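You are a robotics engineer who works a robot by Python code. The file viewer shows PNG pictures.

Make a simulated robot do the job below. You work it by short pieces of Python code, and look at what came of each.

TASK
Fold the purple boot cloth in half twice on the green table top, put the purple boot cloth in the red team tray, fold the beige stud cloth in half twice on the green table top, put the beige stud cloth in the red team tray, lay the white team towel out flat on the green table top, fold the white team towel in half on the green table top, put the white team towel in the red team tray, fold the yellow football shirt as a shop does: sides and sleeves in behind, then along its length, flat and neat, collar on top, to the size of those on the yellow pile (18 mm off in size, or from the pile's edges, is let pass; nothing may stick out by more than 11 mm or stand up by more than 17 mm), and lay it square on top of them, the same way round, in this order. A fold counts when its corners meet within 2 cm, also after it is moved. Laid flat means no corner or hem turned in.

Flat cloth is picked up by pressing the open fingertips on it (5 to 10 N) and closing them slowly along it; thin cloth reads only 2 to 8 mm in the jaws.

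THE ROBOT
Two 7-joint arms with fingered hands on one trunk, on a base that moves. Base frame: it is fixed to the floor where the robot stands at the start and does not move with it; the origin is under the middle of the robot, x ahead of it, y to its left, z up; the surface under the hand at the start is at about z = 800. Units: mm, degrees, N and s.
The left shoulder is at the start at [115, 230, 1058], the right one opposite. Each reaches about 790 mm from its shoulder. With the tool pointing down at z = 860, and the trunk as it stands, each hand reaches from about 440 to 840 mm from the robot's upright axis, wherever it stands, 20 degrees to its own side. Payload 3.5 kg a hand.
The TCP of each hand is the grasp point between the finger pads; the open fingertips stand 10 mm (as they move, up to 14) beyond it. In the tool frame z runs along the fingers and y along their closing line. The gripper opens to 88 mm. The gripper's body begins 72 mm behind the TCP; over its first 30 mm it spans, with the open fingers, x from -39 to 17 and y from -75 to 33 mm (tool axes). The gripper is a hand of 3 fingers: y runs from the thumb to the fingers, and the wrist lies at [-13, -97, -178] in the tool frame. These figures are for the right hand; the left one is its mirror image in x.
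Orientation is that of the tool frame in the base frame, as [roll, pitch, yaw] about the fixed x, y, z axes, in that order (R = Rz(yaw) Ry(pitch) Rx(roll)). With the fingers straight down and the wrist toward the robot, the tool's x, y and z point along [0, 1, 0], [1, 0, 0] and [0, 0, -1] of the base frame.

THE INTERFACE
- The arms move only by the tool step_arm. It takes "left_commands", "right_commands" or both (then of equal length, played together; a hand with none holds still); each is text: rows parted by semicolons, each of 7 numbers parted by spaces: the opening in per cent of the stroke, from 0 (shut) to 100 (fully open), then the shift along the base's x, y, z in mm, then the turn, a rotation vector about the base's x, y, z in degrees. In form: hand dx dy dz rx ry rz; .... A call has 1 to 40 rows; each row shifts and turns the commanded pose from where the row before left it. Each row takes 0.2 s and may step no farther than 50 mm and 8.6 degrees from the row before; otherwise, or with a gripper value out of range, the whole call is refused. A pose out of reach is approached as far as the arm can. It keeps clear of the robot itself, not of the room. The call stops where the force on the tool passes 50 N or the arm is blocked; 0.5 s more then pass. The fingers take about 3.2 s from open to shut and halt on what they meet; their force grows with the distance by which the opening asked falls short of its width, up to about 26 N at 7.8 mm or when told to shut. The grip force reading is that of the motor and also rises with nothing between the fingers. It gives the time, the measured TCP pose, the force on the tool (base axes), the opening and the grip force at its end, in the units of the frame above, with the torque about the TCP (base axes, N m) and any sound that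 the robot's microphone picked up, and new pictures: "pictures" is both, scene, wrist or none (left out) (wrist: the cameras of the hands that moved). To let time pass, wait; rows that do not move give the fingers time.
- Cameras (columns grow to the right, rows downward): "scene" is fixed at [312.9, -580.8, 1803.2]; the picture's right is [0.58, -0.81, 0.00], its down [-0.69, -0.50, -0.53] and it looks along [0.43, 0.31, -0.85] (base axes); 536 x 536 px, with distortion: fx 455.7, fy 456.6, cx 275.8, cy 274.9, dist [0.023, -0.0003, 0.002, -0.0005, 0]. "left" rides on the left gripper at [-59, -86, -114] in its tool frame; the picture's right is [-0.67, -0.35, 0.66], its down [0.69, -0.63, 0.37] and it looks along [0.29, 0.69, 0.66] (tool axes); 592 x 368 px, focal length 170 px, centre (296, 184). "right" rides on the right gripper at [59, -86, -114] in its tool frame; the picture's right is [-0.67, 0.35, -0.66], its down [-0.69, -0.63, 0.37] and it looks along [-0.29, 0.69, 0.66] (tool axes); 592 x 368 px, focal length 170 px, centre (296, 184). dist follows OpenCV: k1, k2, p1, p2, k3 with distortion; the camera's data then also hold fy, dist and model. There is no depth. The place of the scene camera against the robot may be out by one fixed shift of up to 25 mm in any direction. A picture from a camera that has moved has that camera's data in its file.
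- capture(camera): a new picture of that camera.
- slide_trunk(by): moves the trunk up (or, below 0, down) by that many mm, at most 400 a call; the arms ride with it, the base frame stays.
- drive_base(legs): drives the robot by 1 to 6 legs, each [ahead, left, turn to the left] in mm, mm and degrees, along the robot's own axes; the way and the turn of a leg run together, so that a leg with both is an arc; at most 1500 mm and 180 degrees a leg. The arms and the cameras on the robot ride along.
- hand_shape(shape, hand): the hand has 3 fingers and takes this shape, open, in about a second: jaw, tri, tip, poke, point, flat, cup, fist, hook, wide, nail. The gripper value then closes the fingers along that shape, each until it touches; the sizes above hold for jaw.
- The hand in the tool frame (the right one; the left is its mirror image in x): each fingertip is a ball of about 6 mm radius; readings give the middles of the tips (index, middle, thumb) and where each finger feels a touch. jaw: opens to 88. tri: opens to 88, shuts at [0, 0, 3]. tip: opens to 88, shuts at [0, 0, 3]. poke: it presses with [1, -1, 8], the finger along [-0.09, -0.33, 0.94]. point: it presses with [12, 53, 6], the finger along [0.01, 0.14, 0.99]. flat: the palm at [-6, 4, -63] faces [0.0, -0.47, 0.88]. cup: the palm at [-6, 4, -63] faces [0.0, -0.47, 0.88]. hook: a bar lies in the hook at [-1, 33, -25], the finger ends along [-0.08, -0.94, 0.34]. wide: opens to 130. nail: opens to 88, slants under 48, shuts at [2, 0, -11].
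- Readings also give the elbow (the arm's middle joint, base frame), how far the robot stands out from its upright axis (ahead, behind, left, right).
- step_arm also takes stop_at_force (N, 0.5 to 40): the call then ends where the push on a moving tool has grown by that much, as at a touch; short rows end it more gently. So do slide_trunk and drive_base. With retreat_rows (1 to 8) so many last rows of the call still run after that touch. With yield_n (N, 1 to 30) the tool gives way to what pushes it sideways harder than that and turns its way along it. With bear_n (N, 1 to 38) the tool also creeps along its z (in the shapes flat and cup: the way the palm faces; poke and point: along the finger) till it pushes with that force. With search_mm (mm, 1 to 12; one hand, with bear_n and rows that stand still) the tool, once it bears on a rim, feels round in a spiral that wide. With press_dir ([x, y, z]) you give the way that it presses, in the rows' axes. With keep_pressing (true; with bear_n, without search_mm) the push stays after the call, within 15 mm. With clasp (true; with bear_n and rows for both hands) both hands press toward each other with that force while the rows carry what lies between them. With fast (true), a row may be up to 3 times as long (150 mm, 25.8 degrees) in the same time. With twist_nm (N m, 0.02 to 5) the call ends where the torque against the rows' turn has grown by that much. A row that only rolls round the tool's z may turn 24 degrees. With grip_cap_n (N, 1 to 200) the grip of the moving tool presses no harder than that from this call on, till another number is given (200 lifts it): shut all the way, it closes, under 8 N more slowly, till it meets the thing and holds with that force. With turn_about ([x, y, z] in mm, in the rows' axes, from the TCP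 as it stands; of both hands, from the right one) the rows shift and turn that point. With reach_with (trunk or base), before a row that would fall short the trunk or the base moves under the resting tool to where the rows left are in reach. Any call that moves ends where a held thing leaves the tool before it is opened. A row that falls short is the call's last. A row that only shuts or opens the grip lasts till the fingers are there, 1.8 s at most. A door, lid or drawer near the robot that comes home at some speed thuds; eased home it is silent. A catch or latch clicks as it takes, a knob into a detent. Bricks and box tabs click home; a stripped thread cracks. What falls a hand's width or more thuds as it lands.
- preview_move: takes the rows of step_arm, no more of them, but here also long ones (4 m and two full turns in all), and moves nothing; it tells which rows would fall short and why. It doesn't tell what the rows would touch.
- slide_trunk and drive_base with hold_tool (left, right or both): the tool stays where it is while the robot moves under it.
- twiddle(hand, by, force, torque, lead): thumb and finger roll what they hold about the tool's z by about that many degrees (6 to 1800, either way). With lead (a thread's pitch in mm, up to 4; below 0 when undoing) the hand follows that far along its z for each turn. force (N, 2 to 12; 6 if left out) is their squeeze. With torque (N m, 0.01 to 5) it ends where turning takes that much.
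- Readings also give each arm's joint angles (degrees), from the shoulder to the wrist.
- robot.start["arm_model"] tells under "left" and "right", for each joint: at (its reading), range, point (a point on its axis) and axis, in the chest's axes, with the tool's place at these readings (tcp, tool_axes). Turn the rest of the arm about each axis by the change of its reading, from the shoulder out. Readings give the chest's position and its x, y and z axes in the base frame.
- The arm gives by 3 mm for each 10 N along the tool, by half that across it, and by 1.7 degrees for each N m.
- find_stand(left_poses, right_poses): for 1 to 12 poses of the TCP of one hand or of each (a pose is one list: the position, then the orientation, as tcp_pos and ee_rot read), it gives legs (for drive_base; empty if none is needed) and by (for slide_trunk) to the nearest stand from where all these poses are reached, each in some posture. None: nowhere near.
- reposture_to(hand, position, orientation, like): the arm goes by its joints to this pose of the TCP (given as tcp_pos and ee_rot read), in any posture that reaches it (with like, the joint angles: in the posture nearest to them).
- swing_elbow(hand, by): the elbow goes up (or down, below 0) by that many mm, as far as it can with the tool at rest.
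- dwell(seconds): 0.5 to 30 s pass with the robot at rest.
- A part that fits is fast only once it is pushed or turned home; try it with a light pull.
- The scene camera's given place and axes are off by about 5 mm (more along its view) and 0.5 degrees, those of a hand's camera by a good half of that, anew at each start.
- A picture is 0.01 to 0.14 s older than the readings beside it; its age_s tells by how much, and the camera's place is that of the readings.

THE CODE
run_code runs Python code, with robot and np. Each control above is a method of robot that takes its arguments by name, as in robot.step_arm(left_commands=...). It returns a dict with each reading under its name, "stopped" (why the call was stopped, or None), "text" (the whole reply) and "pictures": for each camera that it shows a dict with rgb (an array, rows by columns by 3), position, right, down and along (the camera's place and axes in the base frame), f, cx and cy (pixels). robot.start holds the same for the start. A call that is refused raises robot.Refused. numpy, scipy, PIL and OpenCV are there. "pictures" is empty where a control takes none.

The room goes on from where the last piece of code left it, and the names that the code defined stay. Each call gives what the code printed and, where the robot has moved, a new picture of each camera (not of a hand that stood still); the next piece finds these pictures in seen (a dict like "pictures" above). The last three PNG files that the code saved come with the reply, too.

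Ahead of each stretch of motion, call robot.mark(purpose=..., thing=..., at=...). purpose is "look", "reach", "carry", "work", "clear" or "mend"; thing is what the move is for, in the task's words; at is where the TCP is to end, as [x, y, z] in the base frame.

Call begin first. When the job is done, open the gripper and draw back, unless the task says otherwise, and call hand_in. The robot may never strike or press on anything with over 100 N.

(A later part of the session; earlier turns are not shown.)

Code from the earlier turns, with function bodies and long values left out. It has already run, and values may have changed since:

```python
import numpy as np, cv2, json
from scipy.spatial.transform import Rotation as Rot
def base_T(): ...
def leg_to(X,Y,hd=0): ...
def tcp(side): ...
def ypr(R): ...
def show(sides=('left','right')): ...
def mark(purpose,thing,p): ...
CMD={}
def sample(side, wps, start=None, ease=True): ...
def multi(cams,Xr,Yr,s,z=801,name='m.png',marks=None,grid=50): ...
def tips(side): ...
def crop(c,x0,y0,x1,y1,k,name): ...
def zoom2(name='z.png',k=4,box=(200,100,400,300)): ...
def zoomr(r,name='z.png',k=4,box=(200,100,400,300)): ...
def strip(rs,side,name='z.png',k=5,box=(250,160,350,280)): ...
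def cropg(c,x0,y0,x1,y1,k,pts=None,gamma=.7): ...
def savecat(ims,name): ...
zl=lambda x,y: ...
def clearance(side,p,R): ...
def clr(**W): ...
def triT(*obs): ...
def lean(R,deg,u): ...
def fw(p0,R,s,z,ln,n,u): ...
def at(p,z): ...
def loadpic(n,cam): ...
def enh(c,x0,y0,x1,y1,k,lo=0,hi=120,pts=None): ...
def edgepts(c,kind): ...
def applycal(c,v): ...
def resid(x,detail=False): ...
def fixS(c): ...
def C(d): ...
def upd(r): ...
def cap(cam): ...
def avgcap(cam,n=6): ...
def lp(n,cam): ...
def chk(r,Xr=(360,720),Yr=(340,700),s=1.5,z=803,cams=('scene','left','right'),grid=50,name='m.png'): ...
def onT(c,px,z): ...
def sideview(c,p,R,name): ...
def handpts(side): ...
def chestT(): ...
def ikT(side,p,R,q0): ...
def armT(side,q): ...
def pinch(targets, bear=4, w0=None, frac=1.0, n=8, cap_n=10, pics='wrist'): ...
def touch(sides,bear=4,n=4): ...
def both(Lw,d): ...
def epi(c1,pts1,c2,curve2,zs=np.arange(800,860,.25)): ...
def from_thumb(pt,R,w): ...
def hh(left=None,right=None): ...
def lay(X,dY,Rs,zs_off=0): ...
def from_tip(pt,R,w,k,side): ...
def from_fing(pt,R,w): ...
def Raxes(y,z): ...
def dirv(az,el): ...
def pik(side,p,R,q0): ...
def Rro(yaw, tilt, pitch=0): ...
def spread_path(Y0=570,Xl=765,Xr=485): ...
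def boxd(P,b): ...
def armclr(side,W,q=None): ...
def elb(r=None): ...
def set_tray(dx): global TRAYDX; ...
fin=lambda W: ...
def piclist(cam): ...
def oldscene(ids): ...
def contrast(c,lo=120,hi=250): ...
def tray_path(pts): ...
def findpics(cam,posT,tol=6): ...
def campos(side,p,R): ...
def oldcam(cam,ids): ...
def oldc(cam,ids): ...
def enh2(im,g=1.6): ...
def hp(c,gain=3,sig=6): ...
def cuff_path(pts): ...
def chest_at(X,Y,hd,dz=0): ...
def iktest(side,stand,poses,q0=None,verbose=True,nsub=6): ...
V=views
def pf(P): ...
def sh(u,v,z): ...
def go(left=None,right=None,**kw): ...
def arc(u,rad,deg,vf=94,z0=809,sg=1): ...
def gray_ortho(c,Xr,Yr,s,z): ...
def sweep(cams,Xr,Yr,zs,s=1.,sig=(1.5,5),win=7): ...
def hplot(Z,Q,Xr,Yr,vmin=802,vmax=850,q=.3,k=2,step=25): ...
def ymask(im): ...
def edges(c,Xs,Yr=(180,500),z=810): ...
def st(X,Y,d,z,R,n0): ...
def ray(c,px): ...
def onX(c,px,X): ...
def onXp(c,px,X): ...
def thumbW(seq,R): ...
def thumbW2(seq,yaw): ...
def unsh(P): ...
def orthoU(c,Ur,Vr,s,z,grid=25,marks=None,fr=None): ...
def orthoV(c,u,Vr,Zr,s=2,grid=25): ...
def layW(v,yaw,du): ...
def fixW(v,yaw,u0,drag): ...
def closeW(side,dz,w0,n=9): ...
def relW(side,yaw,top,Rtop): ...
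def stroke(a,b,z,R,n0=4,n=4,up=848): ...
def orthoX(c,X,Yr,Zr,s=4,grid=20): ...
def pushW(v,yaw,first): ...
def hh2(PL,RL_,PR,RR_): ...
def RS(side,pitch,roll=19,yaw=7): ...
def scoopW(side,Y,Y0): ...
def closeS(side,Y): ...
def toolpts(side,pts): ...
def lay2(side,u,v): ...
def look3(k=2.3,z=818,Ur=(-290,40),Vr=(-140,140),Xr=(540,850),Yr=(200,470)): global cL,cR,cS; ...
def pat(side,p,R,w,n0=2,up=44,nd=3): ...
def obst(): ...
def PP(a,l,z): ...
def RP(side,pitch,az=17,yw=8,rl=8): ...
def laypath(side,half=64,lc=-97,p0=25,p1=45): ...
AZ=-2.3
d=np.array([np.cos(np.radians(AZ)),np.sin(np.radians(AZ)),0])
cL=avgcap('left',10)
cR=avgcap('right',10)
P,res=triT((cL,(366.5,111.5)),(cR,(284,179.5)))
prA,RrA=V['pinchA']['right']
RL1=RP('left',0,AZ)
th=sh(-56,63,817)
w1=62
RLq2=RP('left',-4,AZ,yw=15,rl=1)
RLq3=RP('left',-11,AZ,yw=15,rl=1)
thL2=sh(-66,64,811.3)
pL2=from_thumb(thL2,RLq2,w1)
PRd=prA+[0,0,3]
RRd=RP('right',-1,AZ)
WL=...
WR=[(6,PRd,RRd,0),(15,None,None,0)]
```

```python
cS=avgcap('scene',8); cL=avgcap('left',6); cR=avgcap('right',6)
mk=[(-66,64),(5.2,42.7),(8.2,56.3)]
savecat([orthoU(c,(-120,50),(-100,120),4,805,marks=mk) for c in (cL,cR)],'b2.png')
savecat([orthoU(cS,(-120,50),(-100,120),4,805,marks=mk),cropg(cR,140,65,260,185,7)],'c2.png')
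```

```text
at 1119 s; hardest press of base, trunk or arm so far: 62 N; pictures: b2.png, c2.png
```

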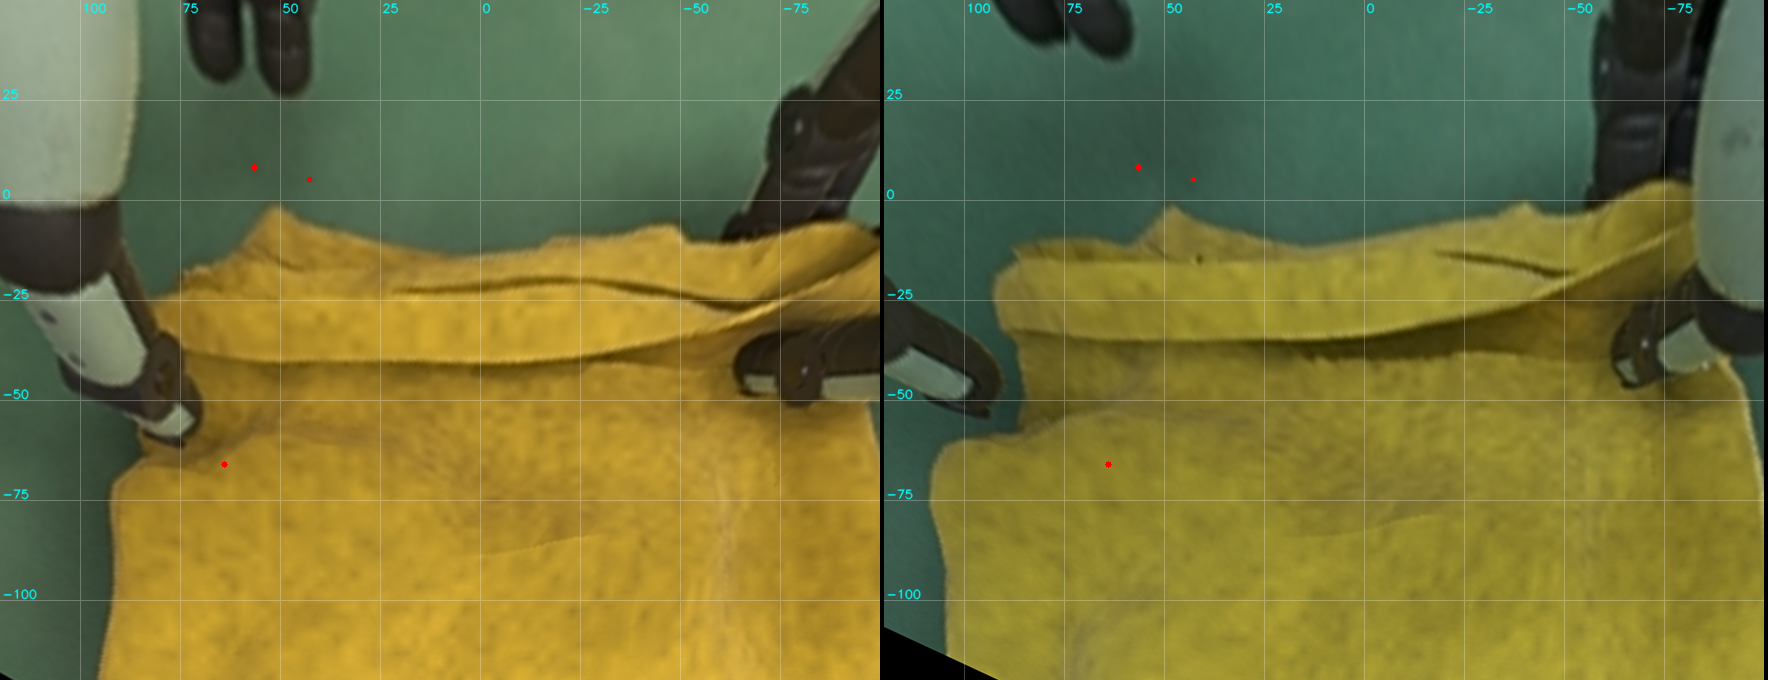

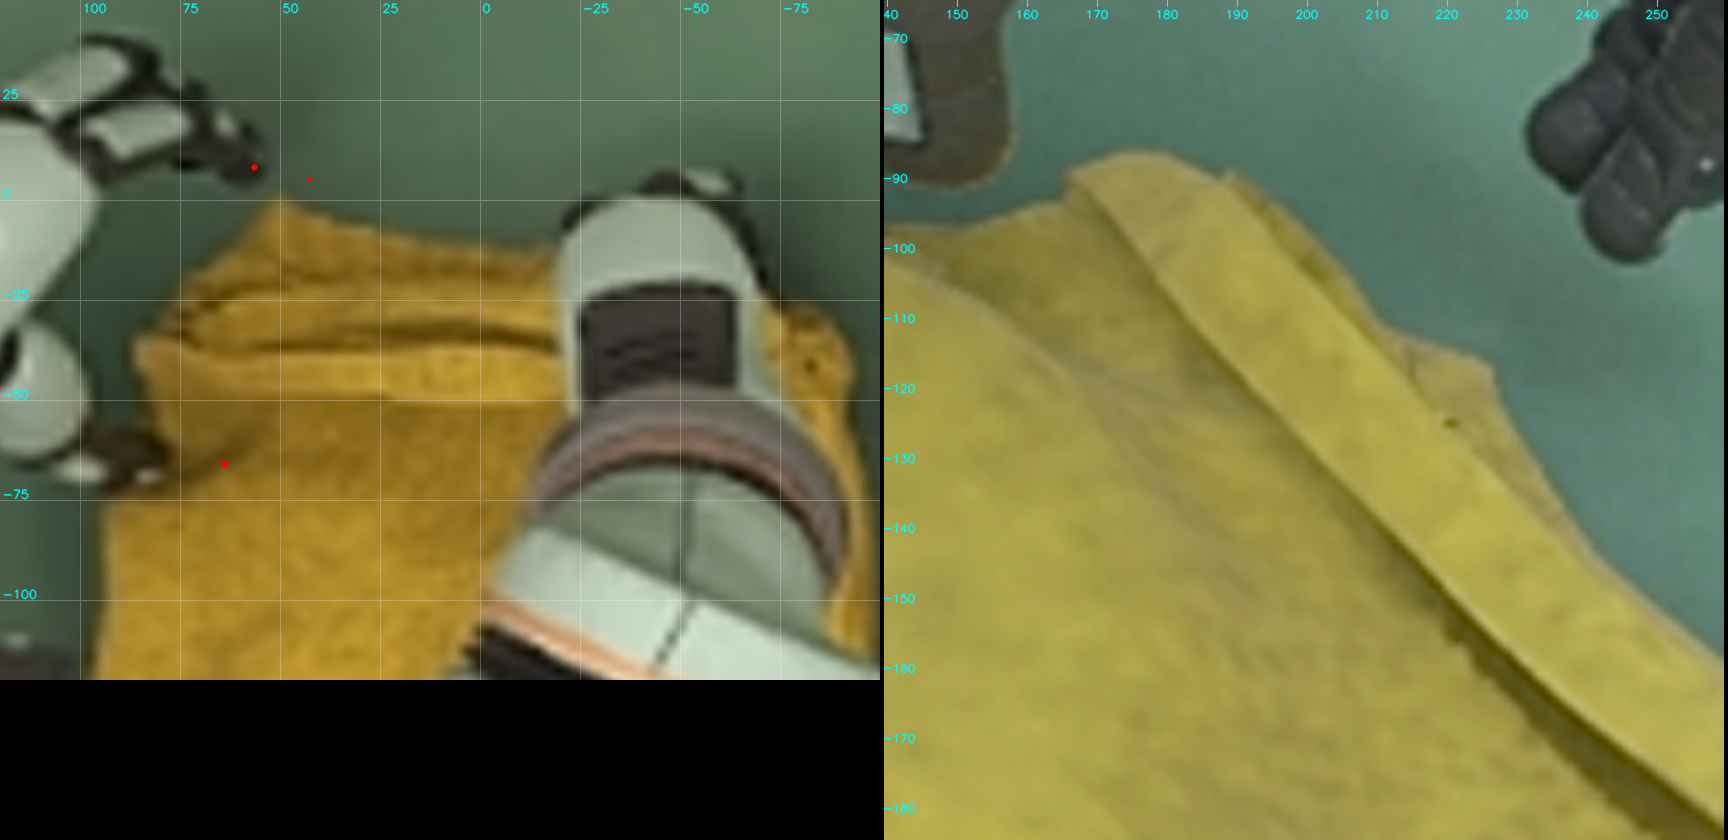

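```python
mark('mend','yellow football shirt',from_thumb(thL2,RLq3,8))
thL2=sh(-66,64,811.0); pL2=from_thumb(thL2,RLq2,w1)
WL=[(2,from_thumb(sh(-75,65,836),RLq2,w1),RLq2,w1),(2,from_thumb(sh(-73,65,821),RLq2,w1),RLq2,w1),(3,pL2,RLq2,w1),(3,None,None,w1)]
r=go(left=WL)
print([(unsh(t),round(t[2],1)) for t in tips('left')],r['left_mean force'],r['left_touch'])
```

```text
left forearm clr (111, 'table', 3) elbow [456. 551. 966.] ikerr 0.3
left clearance (22.9, 'table5')
left 10 rows, max step [7.6 0.1]
t 1121.3 stopped None base [ 82.3 327.1  -4.9] chest z 1108.5
  left [787.7 383.  814.2] ypr [-17.3  -4.1  -2.2] w 64.0 gf 0.1 F [-4.2  0.4  7. ] q [67, 16, -20, 54, 51, -82, 37]
  >> ["left joints allow a turn about the tool's z of: [40.0, -60.0]", 'hardest press of base, trunk or arm so far: 62 N', 'stops so far: 1']
   elbows [[454.0, 552.0, 966.0], [415.0, 94.0, 964.0]]
[((4.0, 42.2), np.float64(809.2)), ((7.1, 56.6), np.float64(808.5)), ((-69.2, 64.0), np.float64(813.9))] [-2.35, 3.39, 6.87] [None, [12.9, 36.8, 10.3], None]
at 1121 s; hardest press of base, trunk or arm so far: 62 N; pictures: scene, left
```

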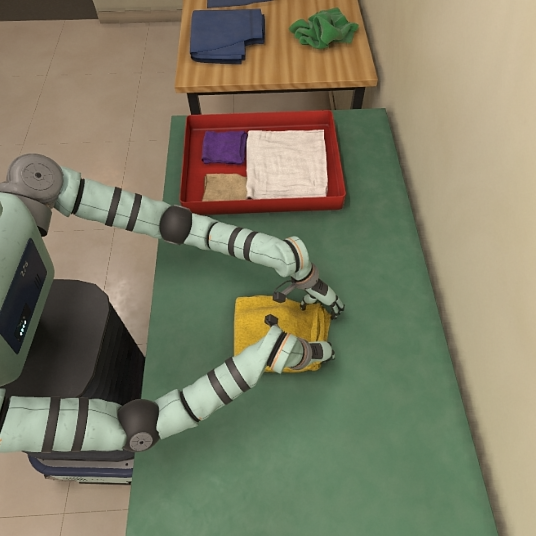

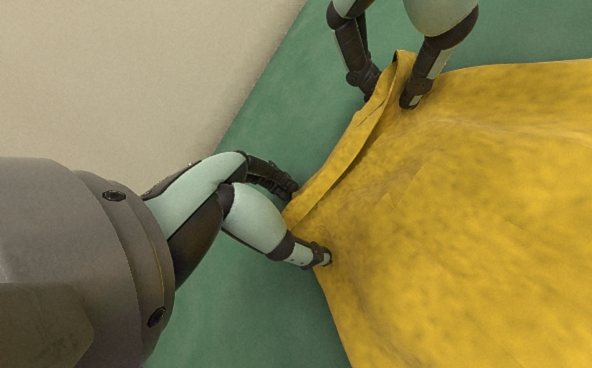

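```python
RLq3=RP('left',-13,AZ,yw=15,rl=1); RLqm=RP('left',-7,AZ,yw=15,rl=1)
t2=sh(-67,64,810.3)
WL=[(6,from_thumb(t2,RLqm,33),RLqm,(w1,31)),(6,from_thumb(t2,RLq3,7),RLq3,(31,0)),(4,None,None,0)]
r=go(left=WL,ease=False)
print([(unsh(t),round(t[2],1)) for t in tips('left')],r['left_mean force'],r['left_touch'])
```

```text
left forearm clr (112, 'table', 5) elbow [456. 551. 968.] ikerr 0.3
left clearance (16.7, 'table5')
left 16 rows, max step [2.5 1. ]
t 1124.6 stopped None base [ 82.4 327.1  -4.9] chest z 1108.5
  left [762.8 389.9 813.5] ypr [-17.7 -12.1  -4.3] w 13.3 gf 16.2 F [ 2.4 -1.9 13.3] q [67, 16, -17, 54, 58, -93, 40]
  >> ["left joints allow a turn about the tool's z of: [40.0, -60.0]", 'hardest press of base, trunk or arm so far: 62 N', 'stops so far: 1']
   elbows [[454.0, 552.0, 967.0], [415.0, 94.0, 964.0]]
Traceback (most recent call last):
  File "code439", line 5, in <module>
    print([(unsh(t),round(t[2],1)) for t in tips('left')],r['left_mean force'],r['left_touch'])
                                                                               ~^^^^^^^^^^^^^^
KeyError: 'left_touch'
at 1125 s; hardest press of base, trunk or arm so far: 62 N; pictures: scene, left
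```

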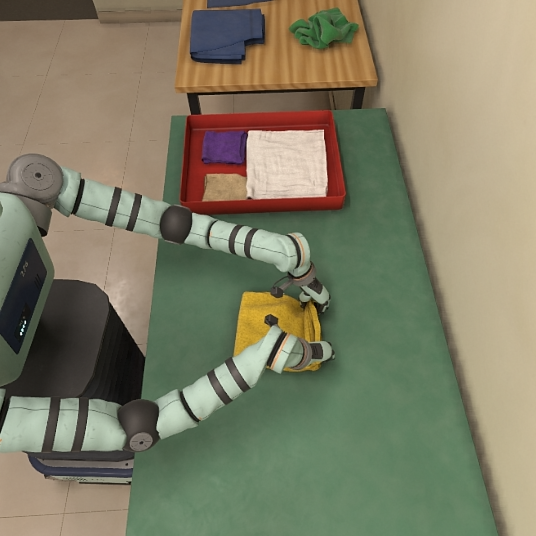

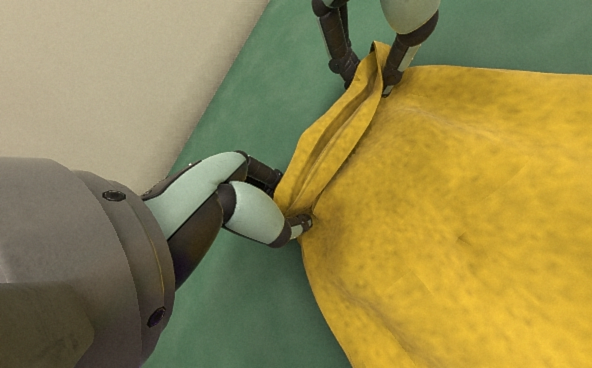

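```python
print([(unsh(t),round(t[2],1)) for t in tips('left')])
V['pinchB']={'left':tcp('left'),'right':tcp('right')}
cS=avgcap('scene',6); V['pinchB']['S']=cS
pl,Rl=tcp('left'); pr,Rr=tcp('right')
mark('carry','yellow football shirt',PP(-195,-33,880))
RL0=RP('left',-5,AZ,yw=13,rl=4)
r=go(left=[(7,np.r_[(pl-2*d)[:2],858],RL0,0)],right=[(7,np.r_[(pr-2*d)[:2],860],RP('right',0,AZ),0)])
```

```text
[((-44.8, 52.8), np.float64(808.1)), ((-44.1, 67.3), np.float64(808.0)), ((-62.6, 61.2), np.float64(815.0))]
left forearm clr (106, 'table', 6) elbow [448. 569. 955.] ikerr 0.1
right forearm clr (116, 'table', 0) elbow [419.  92. 973.] ikerr 0.2
left clearance (22.7, 'table5')
right clearance (33.4, 'table5')
left 7 rows, max step [9.5 1.1]
right 7 rows, max step [8.9 0.1]
t 1126.6 stopped None base [ 82.4 327.1  -4.9] chest z 1108.3
  left [760.  391.4 852.6] ypr [-15.5  -5.1  -5. ] w 10.5 gf 16.1 F [ 0.1 -0.5  0.6] q [63, 18, -16, 69, 57, -97, 47]
  right [764.3 262.5 857.8] ypr [ 5.8 -0.2  7.5] w 7.4 gf 15.8 F [-0.4  0.5  0. ] q [70, 10, -22, 60, 48, -85, 52]
  >> ["left joints allow a turn about the tool's z of: [60.0, -80.0]", "right joints allow a turn about the tool's z of: [50.0, -50.0]", 'hardest press of base, trunk or arm so far: 62 N', 'stops so far: 1']
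   elbows [[445.0, 571.0, 950.0], [418.0, 90.0, 970.0]]
at 1127 s; hardest press of base, trunk or arm so far: 62 N; pictures: scene, right, left
```

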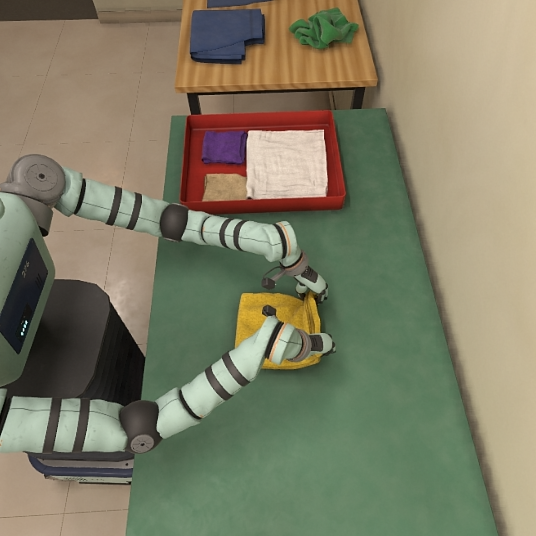

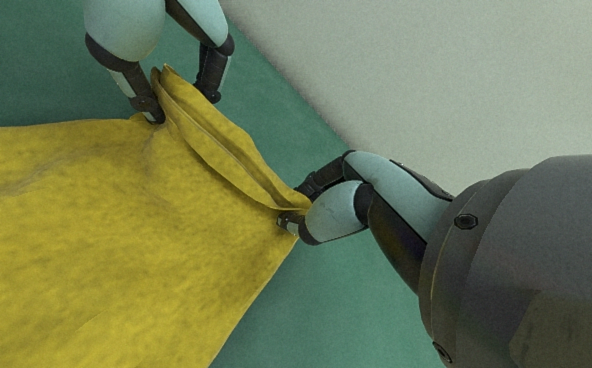

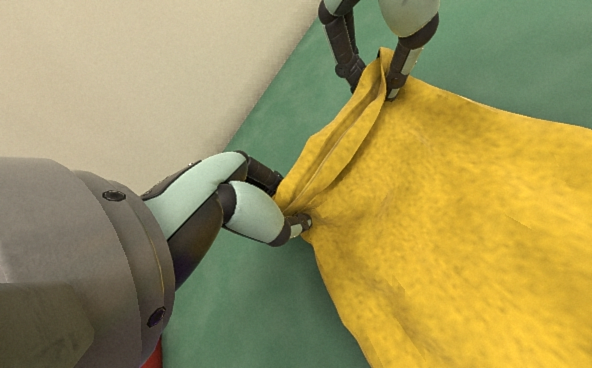

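```python
cS=avgcap('scene',8); cL=avgcap('left',4); cR=avgcap('right',4)
savecat([cropg(cL,240,30,480,290,4),cropg(cR,110,30,350,290,4)],'b2.png')
savecat([cropg(V['pinchB']['S'],220,260,360,390,6),cropg(cS,220,260,360,390,6)],'c2.png')
```

```text
at 1128 s; hardest press of base, trunk or arm so far: 62 N; pictures: b2.png, c2.png
```

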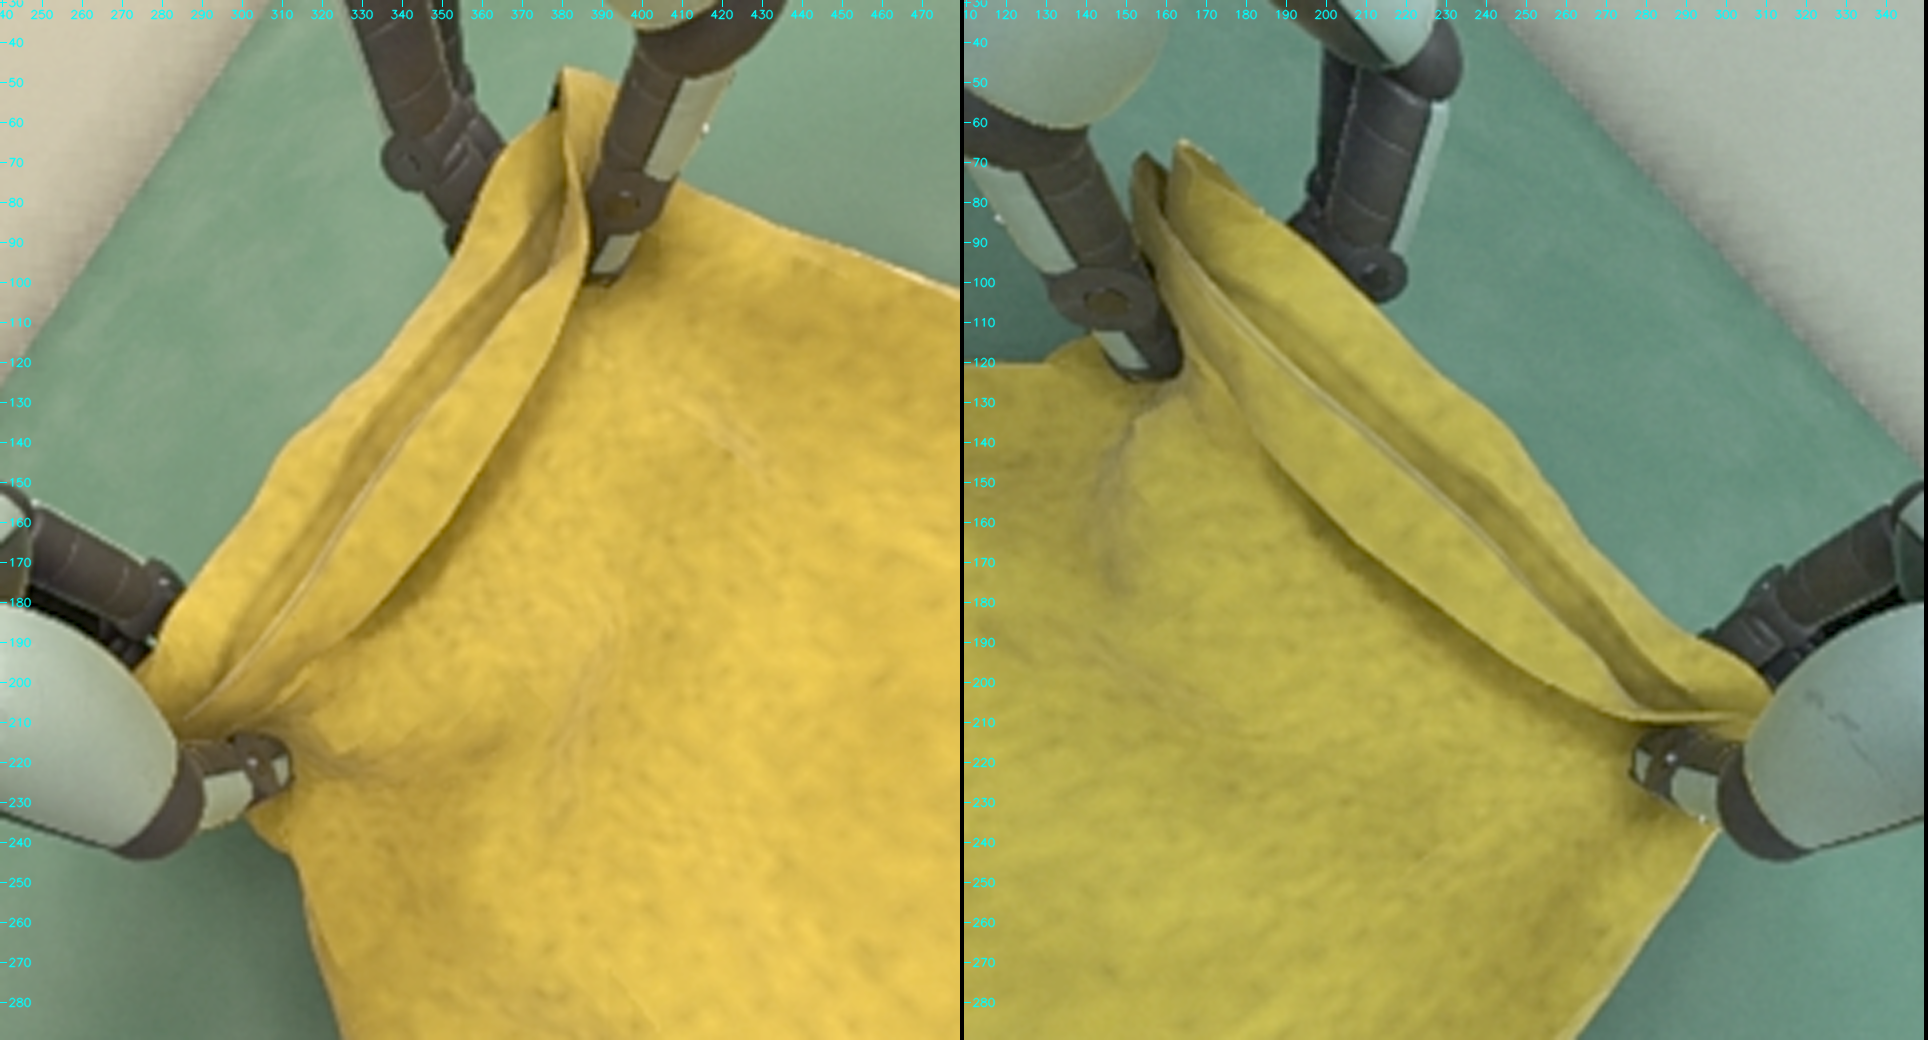

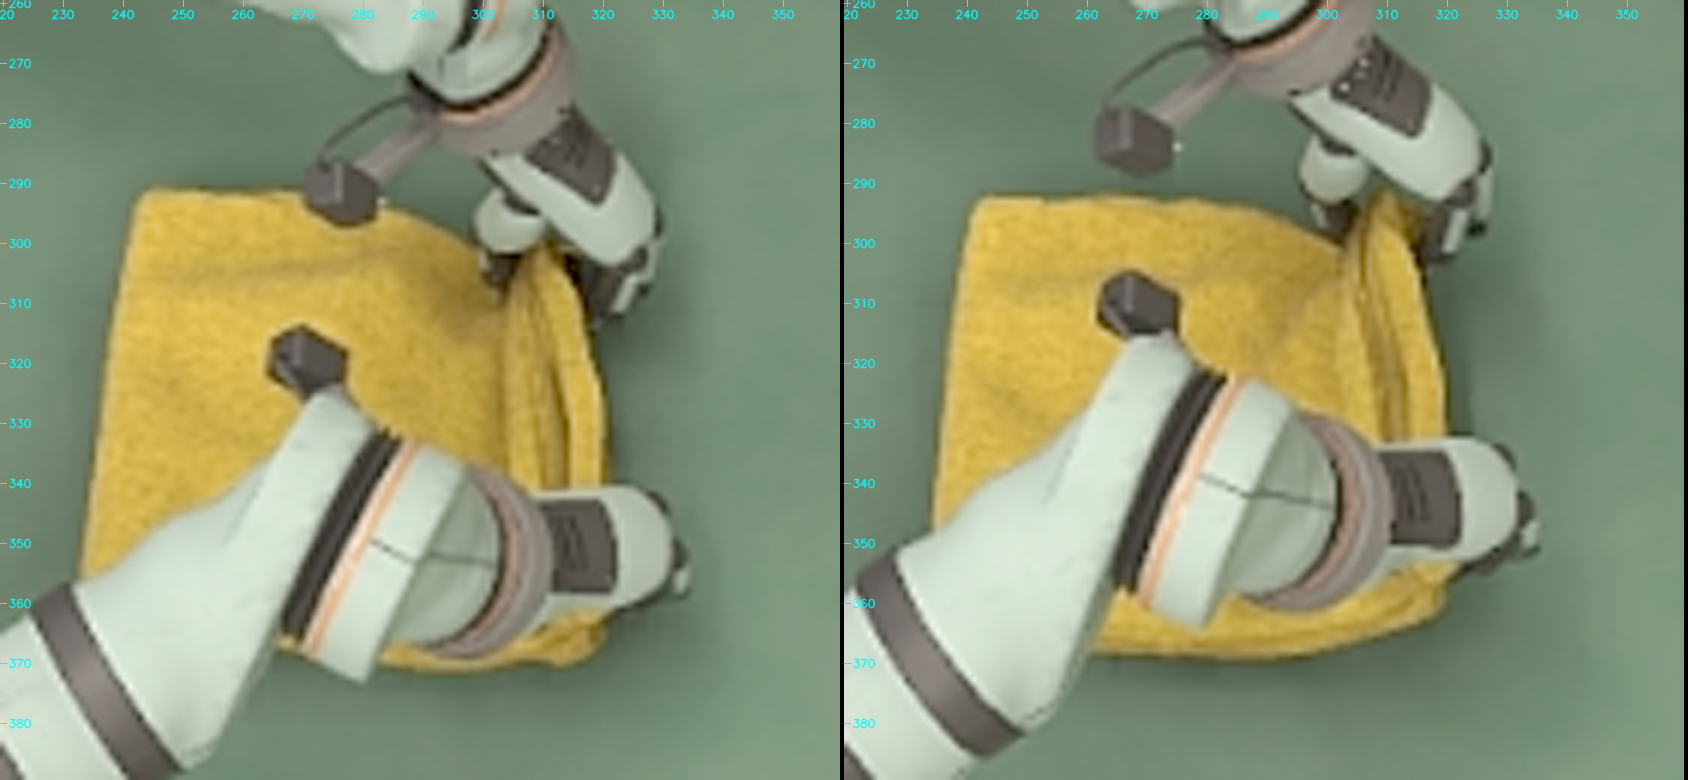

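```python
cB=V['pinchB']['S']
savecat([orthoU(cB,(-290,20),(-140,140),3,815),orthoU(cS,(-290,20),(-140,140),3,815)],'c2.png')
for s in ('left','right'): print(s,unsh(V['pinchB'][s][0]))
```

```text
left (-55.7, 60.7)
right (-42.5, -66.6)
at 1128 s; hardest press of base, trunk or arm so far: 62 N; pictures: c2.png
```

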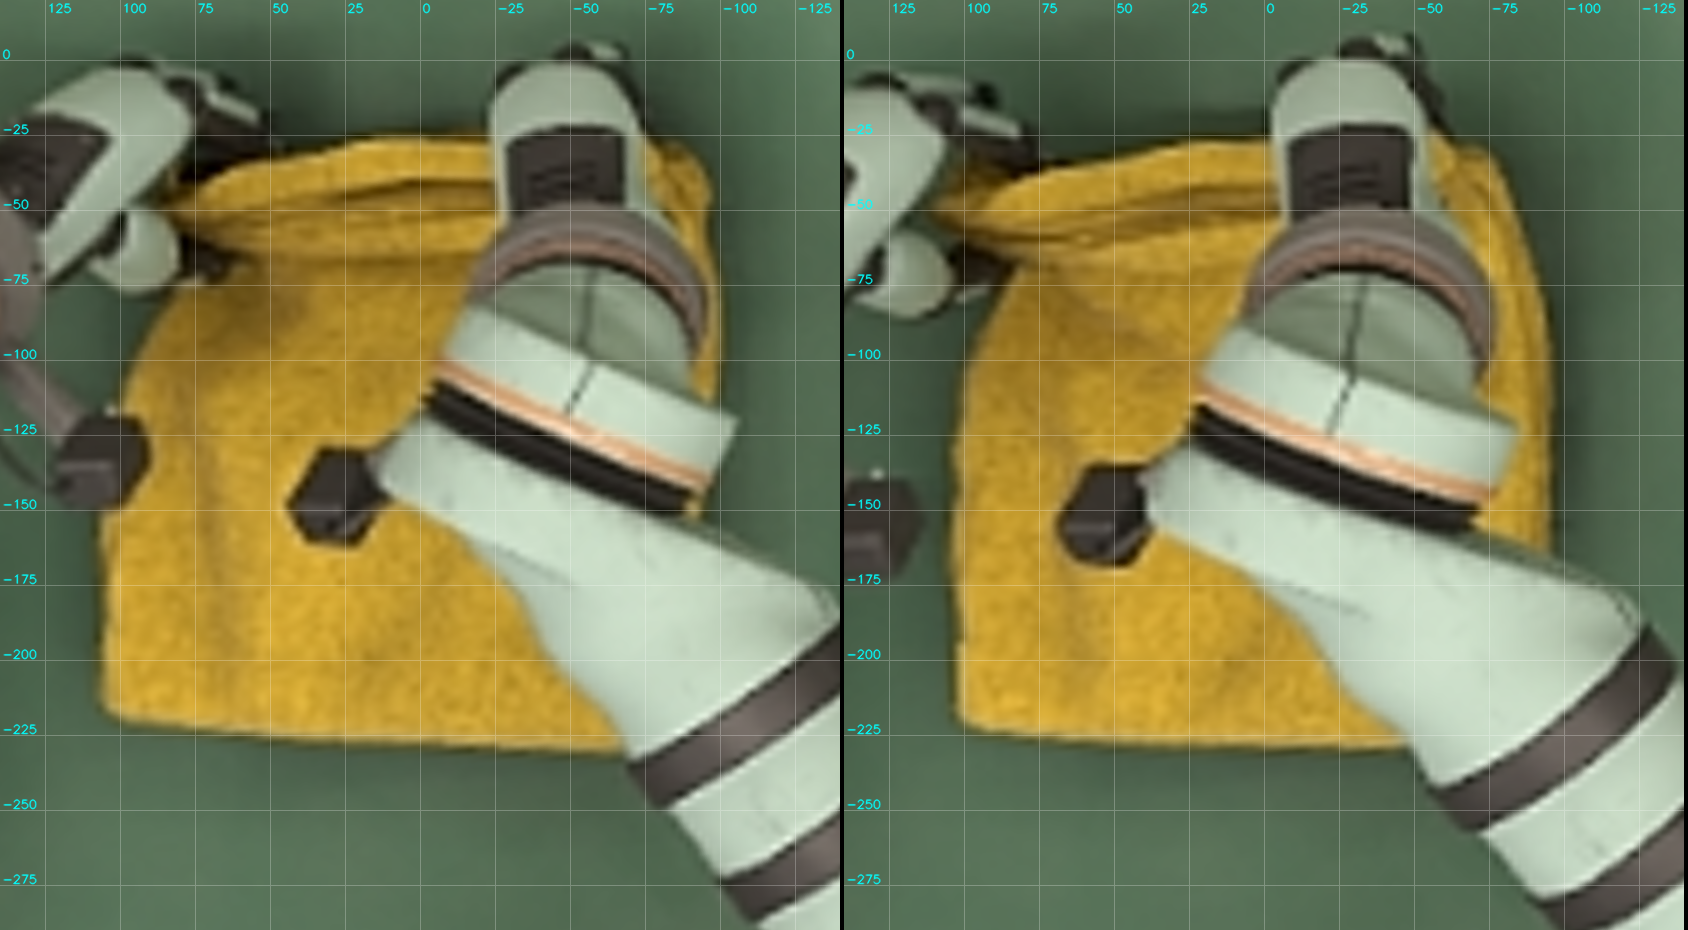

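```python
def RH(side,pitch,az=17):
    return RP(side,pitch,az,yw=11,rl=5) if side=='left' else RP(side,pitch,az,yw=8,rl=8)
STAND=(72,-432,5)
def toNow(p,R,stand=STAND):
    x0,y0,h0=base_T(); Rz=Rot.from_euler('z',h0-stand[2],degrees=True).as_matrix()
    return Rz@(np.array(p)-[stand[0],stand[1],0])+[x0,y0,0],Rz@R
LL,LR=-97+64,-97-62
hangL=toNow(PP(-110,LL,1050),RH('left',5)); hangR=toNow(PP(-110,LR,1071),RH('right',5))
print(hangL[0].round(),ypr(hangL[1]),hangR[0].round(),ypr(hangR[1]))
WL=[(7,sh(-92,62,918),RH('left',-2,-4),0),(8,sh(-122,66,975),RH('left',2,-1),0),(10,hangL[0],hangL[1],0)]
WR=[(7,sh(-80,-64,931),RH('right',1,-4),0),(8,sh(-116,-60,995),RH('right',3,-1),0),(10,hangR[0],hangR[1],0)]
hh(WL,WR); print(armclr('left',WL)); print(armclr('right',WR))
sL=sample('left',WL)[1]; sR=sample('right',WR)[1]
print([round(float(np.linalg.norm(a[0]-b[0])),1) for a,b in zip(sL,sR)])
print(leg_to(*STAND))
```

```text
[ 727.  412. 1050.] [-3.9  4.9 -4. ] [ 743.  287. 1071.] [15.1  5.   7.3]
hand-hand (17.7, 6)
((95, 'table', 10), array([ 474.,  572., 1003.]), array([  73.,   21.,   -8.,   91.,   70., -134.,   79.]), 0.5)
((117, 'table', 10), array([ 451.,  108., 1057.]), array([  87.,   11.,  -11.,   67.,   65., -111.,   55.]), 0.6)
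[129.0, 128.8, 128.4, 128.1, 127.8, 127.5, 127.2, 127.1, 127.1, 127.2, 127.3, 127.4, 127.6, 127.7, 127.7, 127.7, 127.6, 127.5, 127.4, 127.4, 127.4, 127.5, 127.6, 127.7, 127.7]
[-11.0, -760.1, 9.9]
at 1128 s; hardest press of base, trunk or arm so far: 62 N; pictures: none, as the robot has not moved
```

```python
hangL=toNow(PP(-105,LL,1030),RH('left',10)); hangR=toNow(PP(-105,LR,1051),RH('right',10))
WL=[(7,sh(-92,62,918),RH('left',0,-4),0),(8,sh(-120,66,972),RH('left',5,-1),0),(11,hangL[0],hangL[1],0)]
WR=[(7,sh(-80,-64,931),RH('right',2,-4),0),(8,sh(-114,-60,992),RH('right',5,-1),0),(11,hangR[0],hangR[1],0)]
hh(WL,WR)
mark('carry','yellow football shirt',PP(-175,LL,880))
r=go(left=WL,right=WR)
if not r['stopped']:
    r=upd(robot.slide_trunk(by=25)); CMD.clear(); show()
```

```text
hand-hand (18.2, 5)
left forearm clr (90, 'table', 11) elbow [464. 580. 981.] ikerr 0.5
right forearm clr (114, 'table', 10) elbow [ 445.   98. 1031.] ikerr 0.6
left clearance (66.3, 'table5')
right clearance (74.4, 'table5')
left 26 rows, max step [14.   0.9]
right 26 rows, max step [15.5  0.9]
t 1133.2 stopped None base [ 82.4 327.1  -4.9] chest z 1108.5
  left [ 732.2  412.1 1029.7] ypr [-3.7  9.8 -3.3] w 7.0 gf 15.8 F [-0.5 -1.9  0.7] q [68, 23, -12, 96, 62, -125, 76]
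  right [ 748.4  287.2 1050.9] ypr [15.4 10.2  7.1] w 7.4 gf 16.1 F [-0.1 -0.6  1.6] q [82, 14, -18, 74, 63, -102, 55]
  >> ["left joints allow a turn about the tool's z of: [120.0, -50.0]", "right joints allow a turn about the tool's z of: [80.0, -70.0]", 'hardest press of base, trunk or arm so far: 62 N', 'stops so far: 1']
   elbows [[462.0, 586.0, 985.0], [445.0, 83.0, 1038.0]]
t 1134.4 stopped None base [ 82.2 327.1  -4.9] chest z 1135.1
  left [ 733.1  412.  1053.3] ypr [-3.8  9.6 -2.9] w 7.0 gf 16.1 F [-0.9  0.5 -0.8] q [66, 14, -3, 93, 52, -126, 66]
  right [ 750.1  287.1 1074.3] ypr [15.4 10.1  7.1] w 7.4 gf 16.6 F [-0.1  0.1  1.5] q [81, 13, -16, 70, 61, -100, 52]
at 1135 s; hardest press of base, trunk or arm so far: 62 N; pictures: scene, right, left
```

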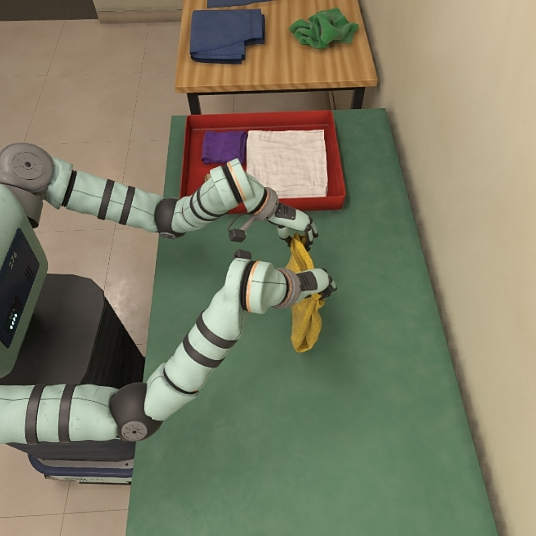

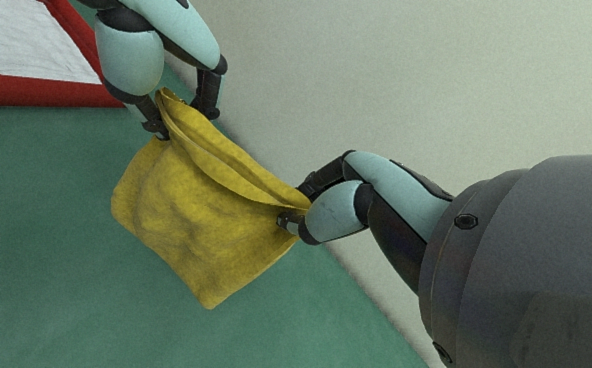

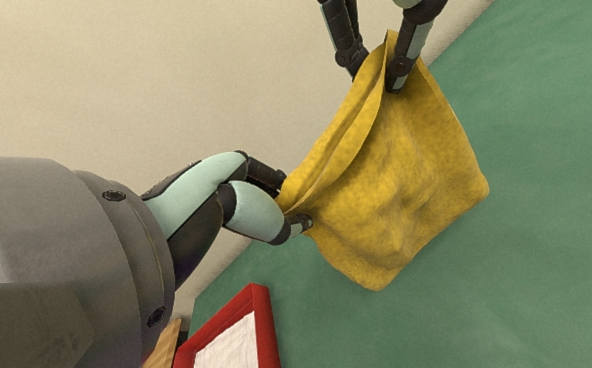

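```python
cS=avgcap('scene',10); cL=avgcap('left',6); cR=avgcap('right',6)
V['hang']=(cS,cL,cR,tcp('left'),tcp('right'))
savecat([cropg(cL,260,15,500,305,3.4.__round__() if False else 3),cropg(cR,95,70,335,325,3)],'b2.png')
savecat([cropg(cS,255,195,360,365,6)],'c2.png')
```

```text
at 1137 s; hardest press of base, trunk or arm so far: 62 N; pictures: b2.png, c2.png
```

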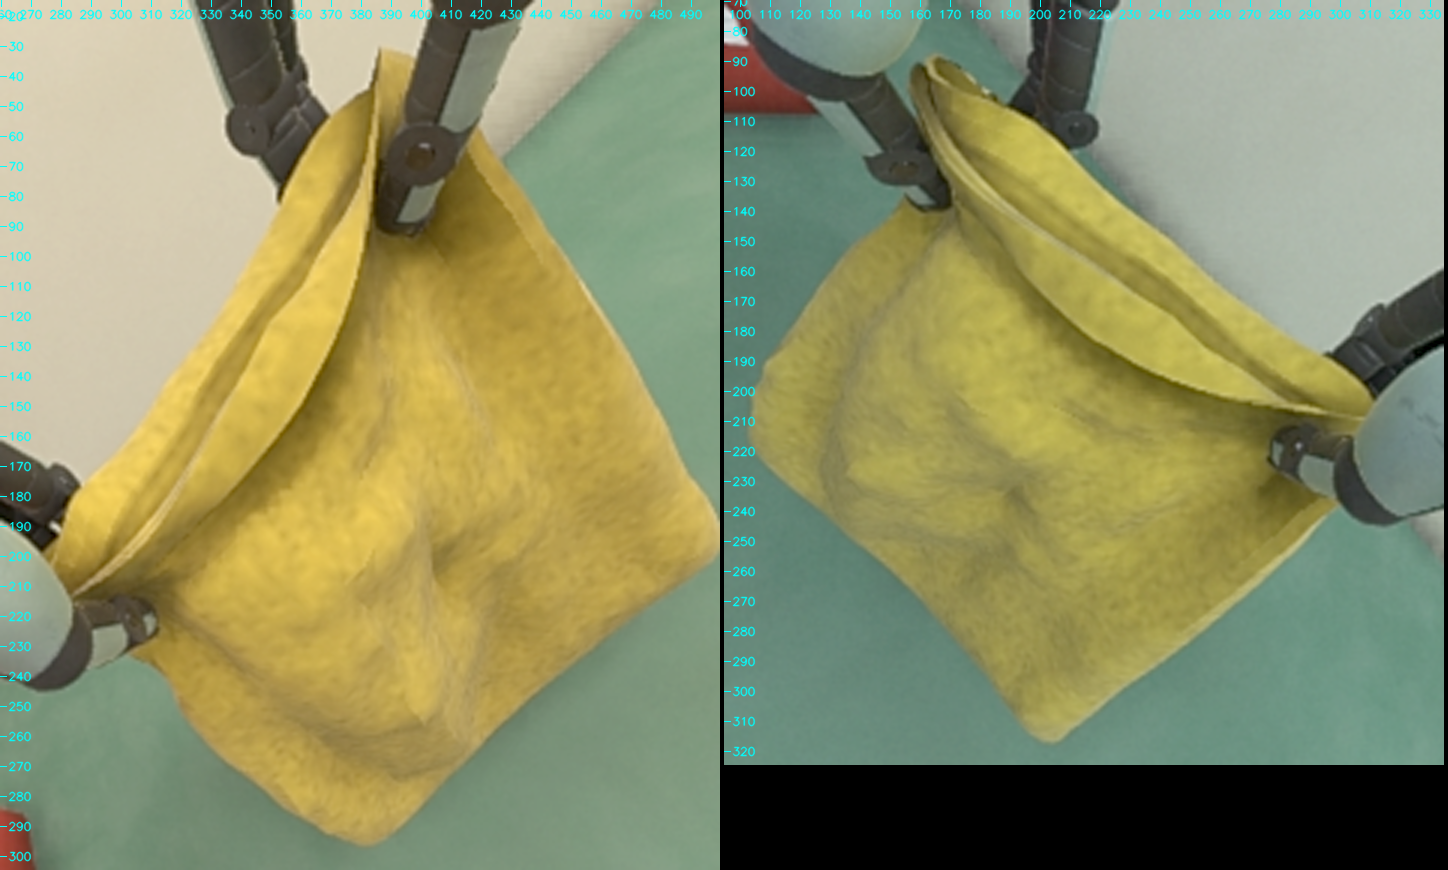

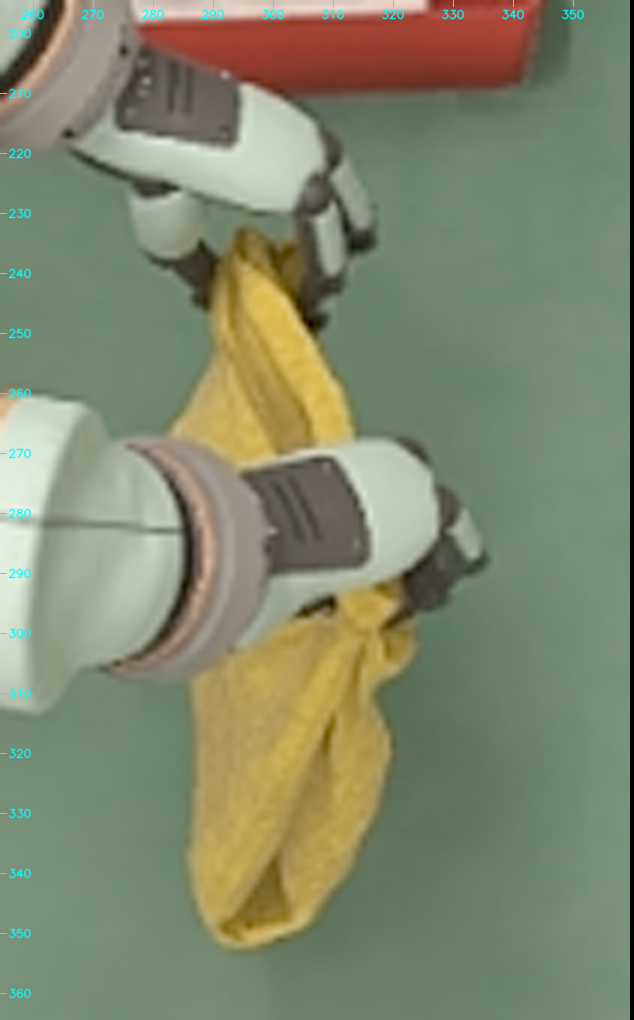

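```python
def relH(P):
    pl=tcp('left')[0]; pr=tcp('right')[0]; e=(pl-pr)[:2]; e/=np.linalg.norm(e); f=np.array([e[1],-e[0]]); dd=np.array(P[:2])-(pl+pr)[:2]/2
    return round(float(dd@f),1),round(float(dd@e),1),round(P[2],1)
for a,b in (((380,296),(105,215)),((499,193),(204,317)),((384,297),(110,224))):
    P,res=triT((cL,a),(cR,b)); print(P,relH(P),res)
P,res=triT((cL,(499,193)),(cR,(204,317)),(cS,(294,351))); print(P,relH(P),res)
print(tcp('left')[0],tcp('right')[0])
```

```text
[702.8, 440.2, 872.9] (-26.2, 95.0, 872.9) [[0.2, 0.1], [0.2, -0.2]]
[709.6, 253.1, 887.9] (-44.7, -91.3, 887.9) [[1.0, 0.3], [0.4, -0.7]]
[713.9, 450.2, 814.6] (-13.8, 103.5, 814.6) [[1.0, 0.7], [0.9, -0.9]]
[713.1, 252.1, 883.0] (-41.4, -92.7, 883.0) [[-1.9, 0.0], [2.0, -2.3], [-1.8, 0.6]]
[ 733.05770637  412.03358982 1053.3       ] [ 750.07003314  287.07907514 1074.3       ]
at 1137 s; hardest press of base, trunk or arm so far: 62 N; pictures: none, as the robot has not moved
```

```python
am=robot.start['arm_model']
for s in ('left','right'): print(s,[j['range'] for j in (am[s]['joints'] if 'joints' in am[s] else am[s])] if True else '')
def laypath(side,a0=15):
    l=LL if side=='left' else LR; Rr=167 if side=='left' else 188
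    out=[(PP(-105,l,885+Rr),RH(side,10)),(PP(a0,l,885+Rr),RH(side,35))]
    for th in (0,30,60,90):
        out.append((PP((a0 if th==0 else -5)-Rr*np.sin(np.radians(th)),l,870+Rr*np.cos(np.radians(th))),RH(side,35+(40-35)*th/90)))
    return out
for stand in [(75,-390,5),(72,-432,5)]:
    print('stand',stand)
    for s in ('left','right'): iktest(s,stand,laypath(s))
```

```text
Traceback (most recent call last):
  File "code447", line 2, in <module>
    for s in ('left','right'): print(s,[j['range'] for j in (am[s]['joints'] if 'joints' in am[s] else am[s])] if True else '')
                                        ~^^^^^^^^^
TypeError: string indices must be integers, not 'str'
at 1137 s; hardest press of base, trunk or arm so far: 62 N; pictures: none, as the robot has not moved
```

```python
print({s:am[s].get('range') for s in ('left','right')})
def laypath(side,a0=15):
    l=LL if side=='left' else LR; Rr=167 if side=='left' else 188
    out=[(PP(-105,l,885+Rr),RH(side,10)),(PP(a0,l,885+Rr),RH(side,35))]
    for th in (0,30,60,90):
        out.append((PP((a0 if th==0 else -5)-Rr*np.sin(np.radians(th)),l,870+Rr*np.cos(np.radians(th))),RH(side,35+(40-35)*th/90)))
    return out
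for stand in [(75,-390,5),(72,-432,5)]:
    print('stand',stand)
    for s in ('left','right'): iktest(s,stand,laypath(s))
```

```text
{'left': [[-66.0, 170.0], [-23.0, 147.0], [-147.0, 147.0], [2.0, 144.0], [-164.0, 164.0], [-164.0, 164.0], [-172.0, 172.0]], 'right': [[-66.0, 170.0], [-23.0, 147.0], [-147.0, 147.0], [2.0, 144.0], [-164.0, 164.0], [-164.0, 164.0], [-172.0, 172.0]]}
stand (75, -390, 5)
  left [ 697. -236. 1052.] [ 5.8  9.8 -3.1] err 0.1 q [67, 10, -7, 91, 49, -125, 70] elb [ 400. -132.  998.] wr [ 570. -227. 1210.] (148, 'table')
  left [ 812. -201. 1052.] [ 3.7 34.3  2.6] err 0.0 q [70, 21, -22, 74, 22, -72, 57] elb [ 405.  -83. 1021.] wr [ 632. -208. 1145.] (170, 'pile')
  left [ 812. -201. 1037.] [ 3.7 34.3  2.6] err 0.0 q [68, 21, -23, 74, 21, -71, 57] elb [ 401.  -82. 1013.] wr [ 632. -208. 1130.] (161, 'pile')
  left [ 713. -231. 1015.] [ 3.4 35.9  3.1] err 0.8 q [53, 18, -23, 102, 17, -89, 64] elb [354. -78. 942.] wr [ 530. -239. 1103.] (93, 'table')
  left [ 655. -249.  954.] [ 3.1 37.5  3.6] err 0.5 q [41, 18, -31, 112, 6, -88, 69] elb [301. -73. 894.] wr [ 469. -258. 1036.] (68, 'table')
  left [ 633. -256.  870.] [ 2.8 39.1  4.1] err 0.6 q [32, 20, -39, 108, -10, -77, 78] elb [258. -61. 872.] wr [ 445. -265.  947.] (59, 'table')
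  right [ 734. -357. 1073.] [25.1  9.9  6.6] err 0.1 q [77, 17, -14, 77, 65, -104, 52] elb [ 465. -590. 1052.] wr [ 634. -440. 1229.] (198, 'things')
  right [ 849. -322. 1073.] [26.7 34.6  2.4] err 0.1 q [81, 14, -19, 52, 41, -50, 25] elb [ 467. -566. 1070.] wr [ 697. -421. 1164.] (199, 'pile')
  right [ 849. -322. 1058.] [26.7 34.6  2.4] err 0.0 q [80, 14, -20, 52, 40, -48, 25] elb [ 465. -567. 1062.] wr [ 697. -421. 1149.] (189, 'pile')
  right [ 740. -355. 1033.] [26.9 36.3  2.1] err 0.5 q [57, 17, -18, 94, 35, -69, 40] elb [ 418. -625.  958.] wr [ 585. -455. 1119.] (108, 'table')
  right [ 674. -375.  964.] [27.2 37.9  1.7] err 0.6 q [40, 18, -22, 110, 26, -65, 41] elb [ 351. -656.  894.] wr [ 517. -476. 1045.] (47, 'table')
  right [ 650. -382.  870.] [27.4 39.5  1.3] err 0.7 q [27, 17, -26, 107, 11, -46, 38] elb [ 290. -671.  861.] wr [ 491. -484.  946.] (38, 'table')
stand (72, -432, 5)
  left [ 697. -236. 1052.] [ 5.8  9.8 -3.1] err 0.0 q [66, 14, -4, 92, 52, -124, 65] elb [ 394. -150.  996.] wr [ 570. -227. 1210.] (146, 'table')
  left [ 812. -201. 1052.] [ 3.7 34.3  2.6] err 0.0 q [67, 24, -18, 74, 24, -69, 50] elb [ 395. -108. 1015.] wr [ 632. -208. 1145.] (166, 'table')
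  left [ 812. -201. 1037.] [ 3.7 34.3  2.6] err 0.0 q [66, 24, -18, 74, 23, -68, 50] elb [ 392. -107. 1008.] wr [ 632. -208. 1130.] (159, 'table')
  left [ 713. -231. 1015.] [ 3.4 35.9  3.1] err 0.7 q [50, 21, -18, 103, 20, -85, 58] elb [ 340. -102.  936.] wr [ 530. -239. 1103.] (90, 'table')
  left [ 655. -249.  954.] [ 3.1 37.5  3.6] err 0.5 q [37, 20, -24, 114, 8, -83, 62] elb [281. -99. 888.] wr [ 469. -258. 1036.] (76, 'table')
  left [ 633. -256.  870.] [ 2.8 39.1  4.1] err 0.7 q [28, 21, -32, 110, -9, -70, 70] elb [232. -91. 865.] wr [ 445. -265.  947.] (61, 'table')
  right [ 734. -357. 1073.] [25.1  9.9  6.6] err 0.0 q [81, 13, -17, 70, 61, -100, 52] elb [ 463. -603. 1066.] wr [ 634. -440. 1229.] (196, 'things')
  right [ 849. -322. 1073.] [26.7 34.6  2.4] err 0.3 q [88, 10, -24, 40, 38, -43, 27] elb [ 463. -575. 1097.] wr [ 697. -421. 1164.] (216, 'pile')
  right [ 849. -322. 1058.] [26.7 34.6  2.4] err 0.0 q [86, 9, -24, 40, 37, -41, 26] elb [ 462. -575. 1089.] wr [ 697. -421. 1149.] (204, 'pile')
  right [ 740. -355. 1033.] [26.9 36.3  2.1] err 0.7 q [61, 14, -23, 89, 30, -67, 44] elb [ 424. -642.  972.] wr [ 585. -455. 1119.] (122, 'table')
  right [ 674. -375.  964.] [27.2 37.9  1.7] err 0.6 q [44, 15, -27, 105, 20, -65, 47] elb [ 364. -674.  904.] wr [ 517. -476. 1045.] (55, 'table')
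  right [ 650. -382.  870.] [27.4 39.5  1.3] err 0.8 q [32, 15, -32, 102, 4, -48, 47] elb [ 308. -692.  868.] wr [ 491. -484.  946.] (37, 'table')
at 1137 s; hardest press of base, trunk or arm so far: 62 N; pictures: none, as the robot has not moved
```

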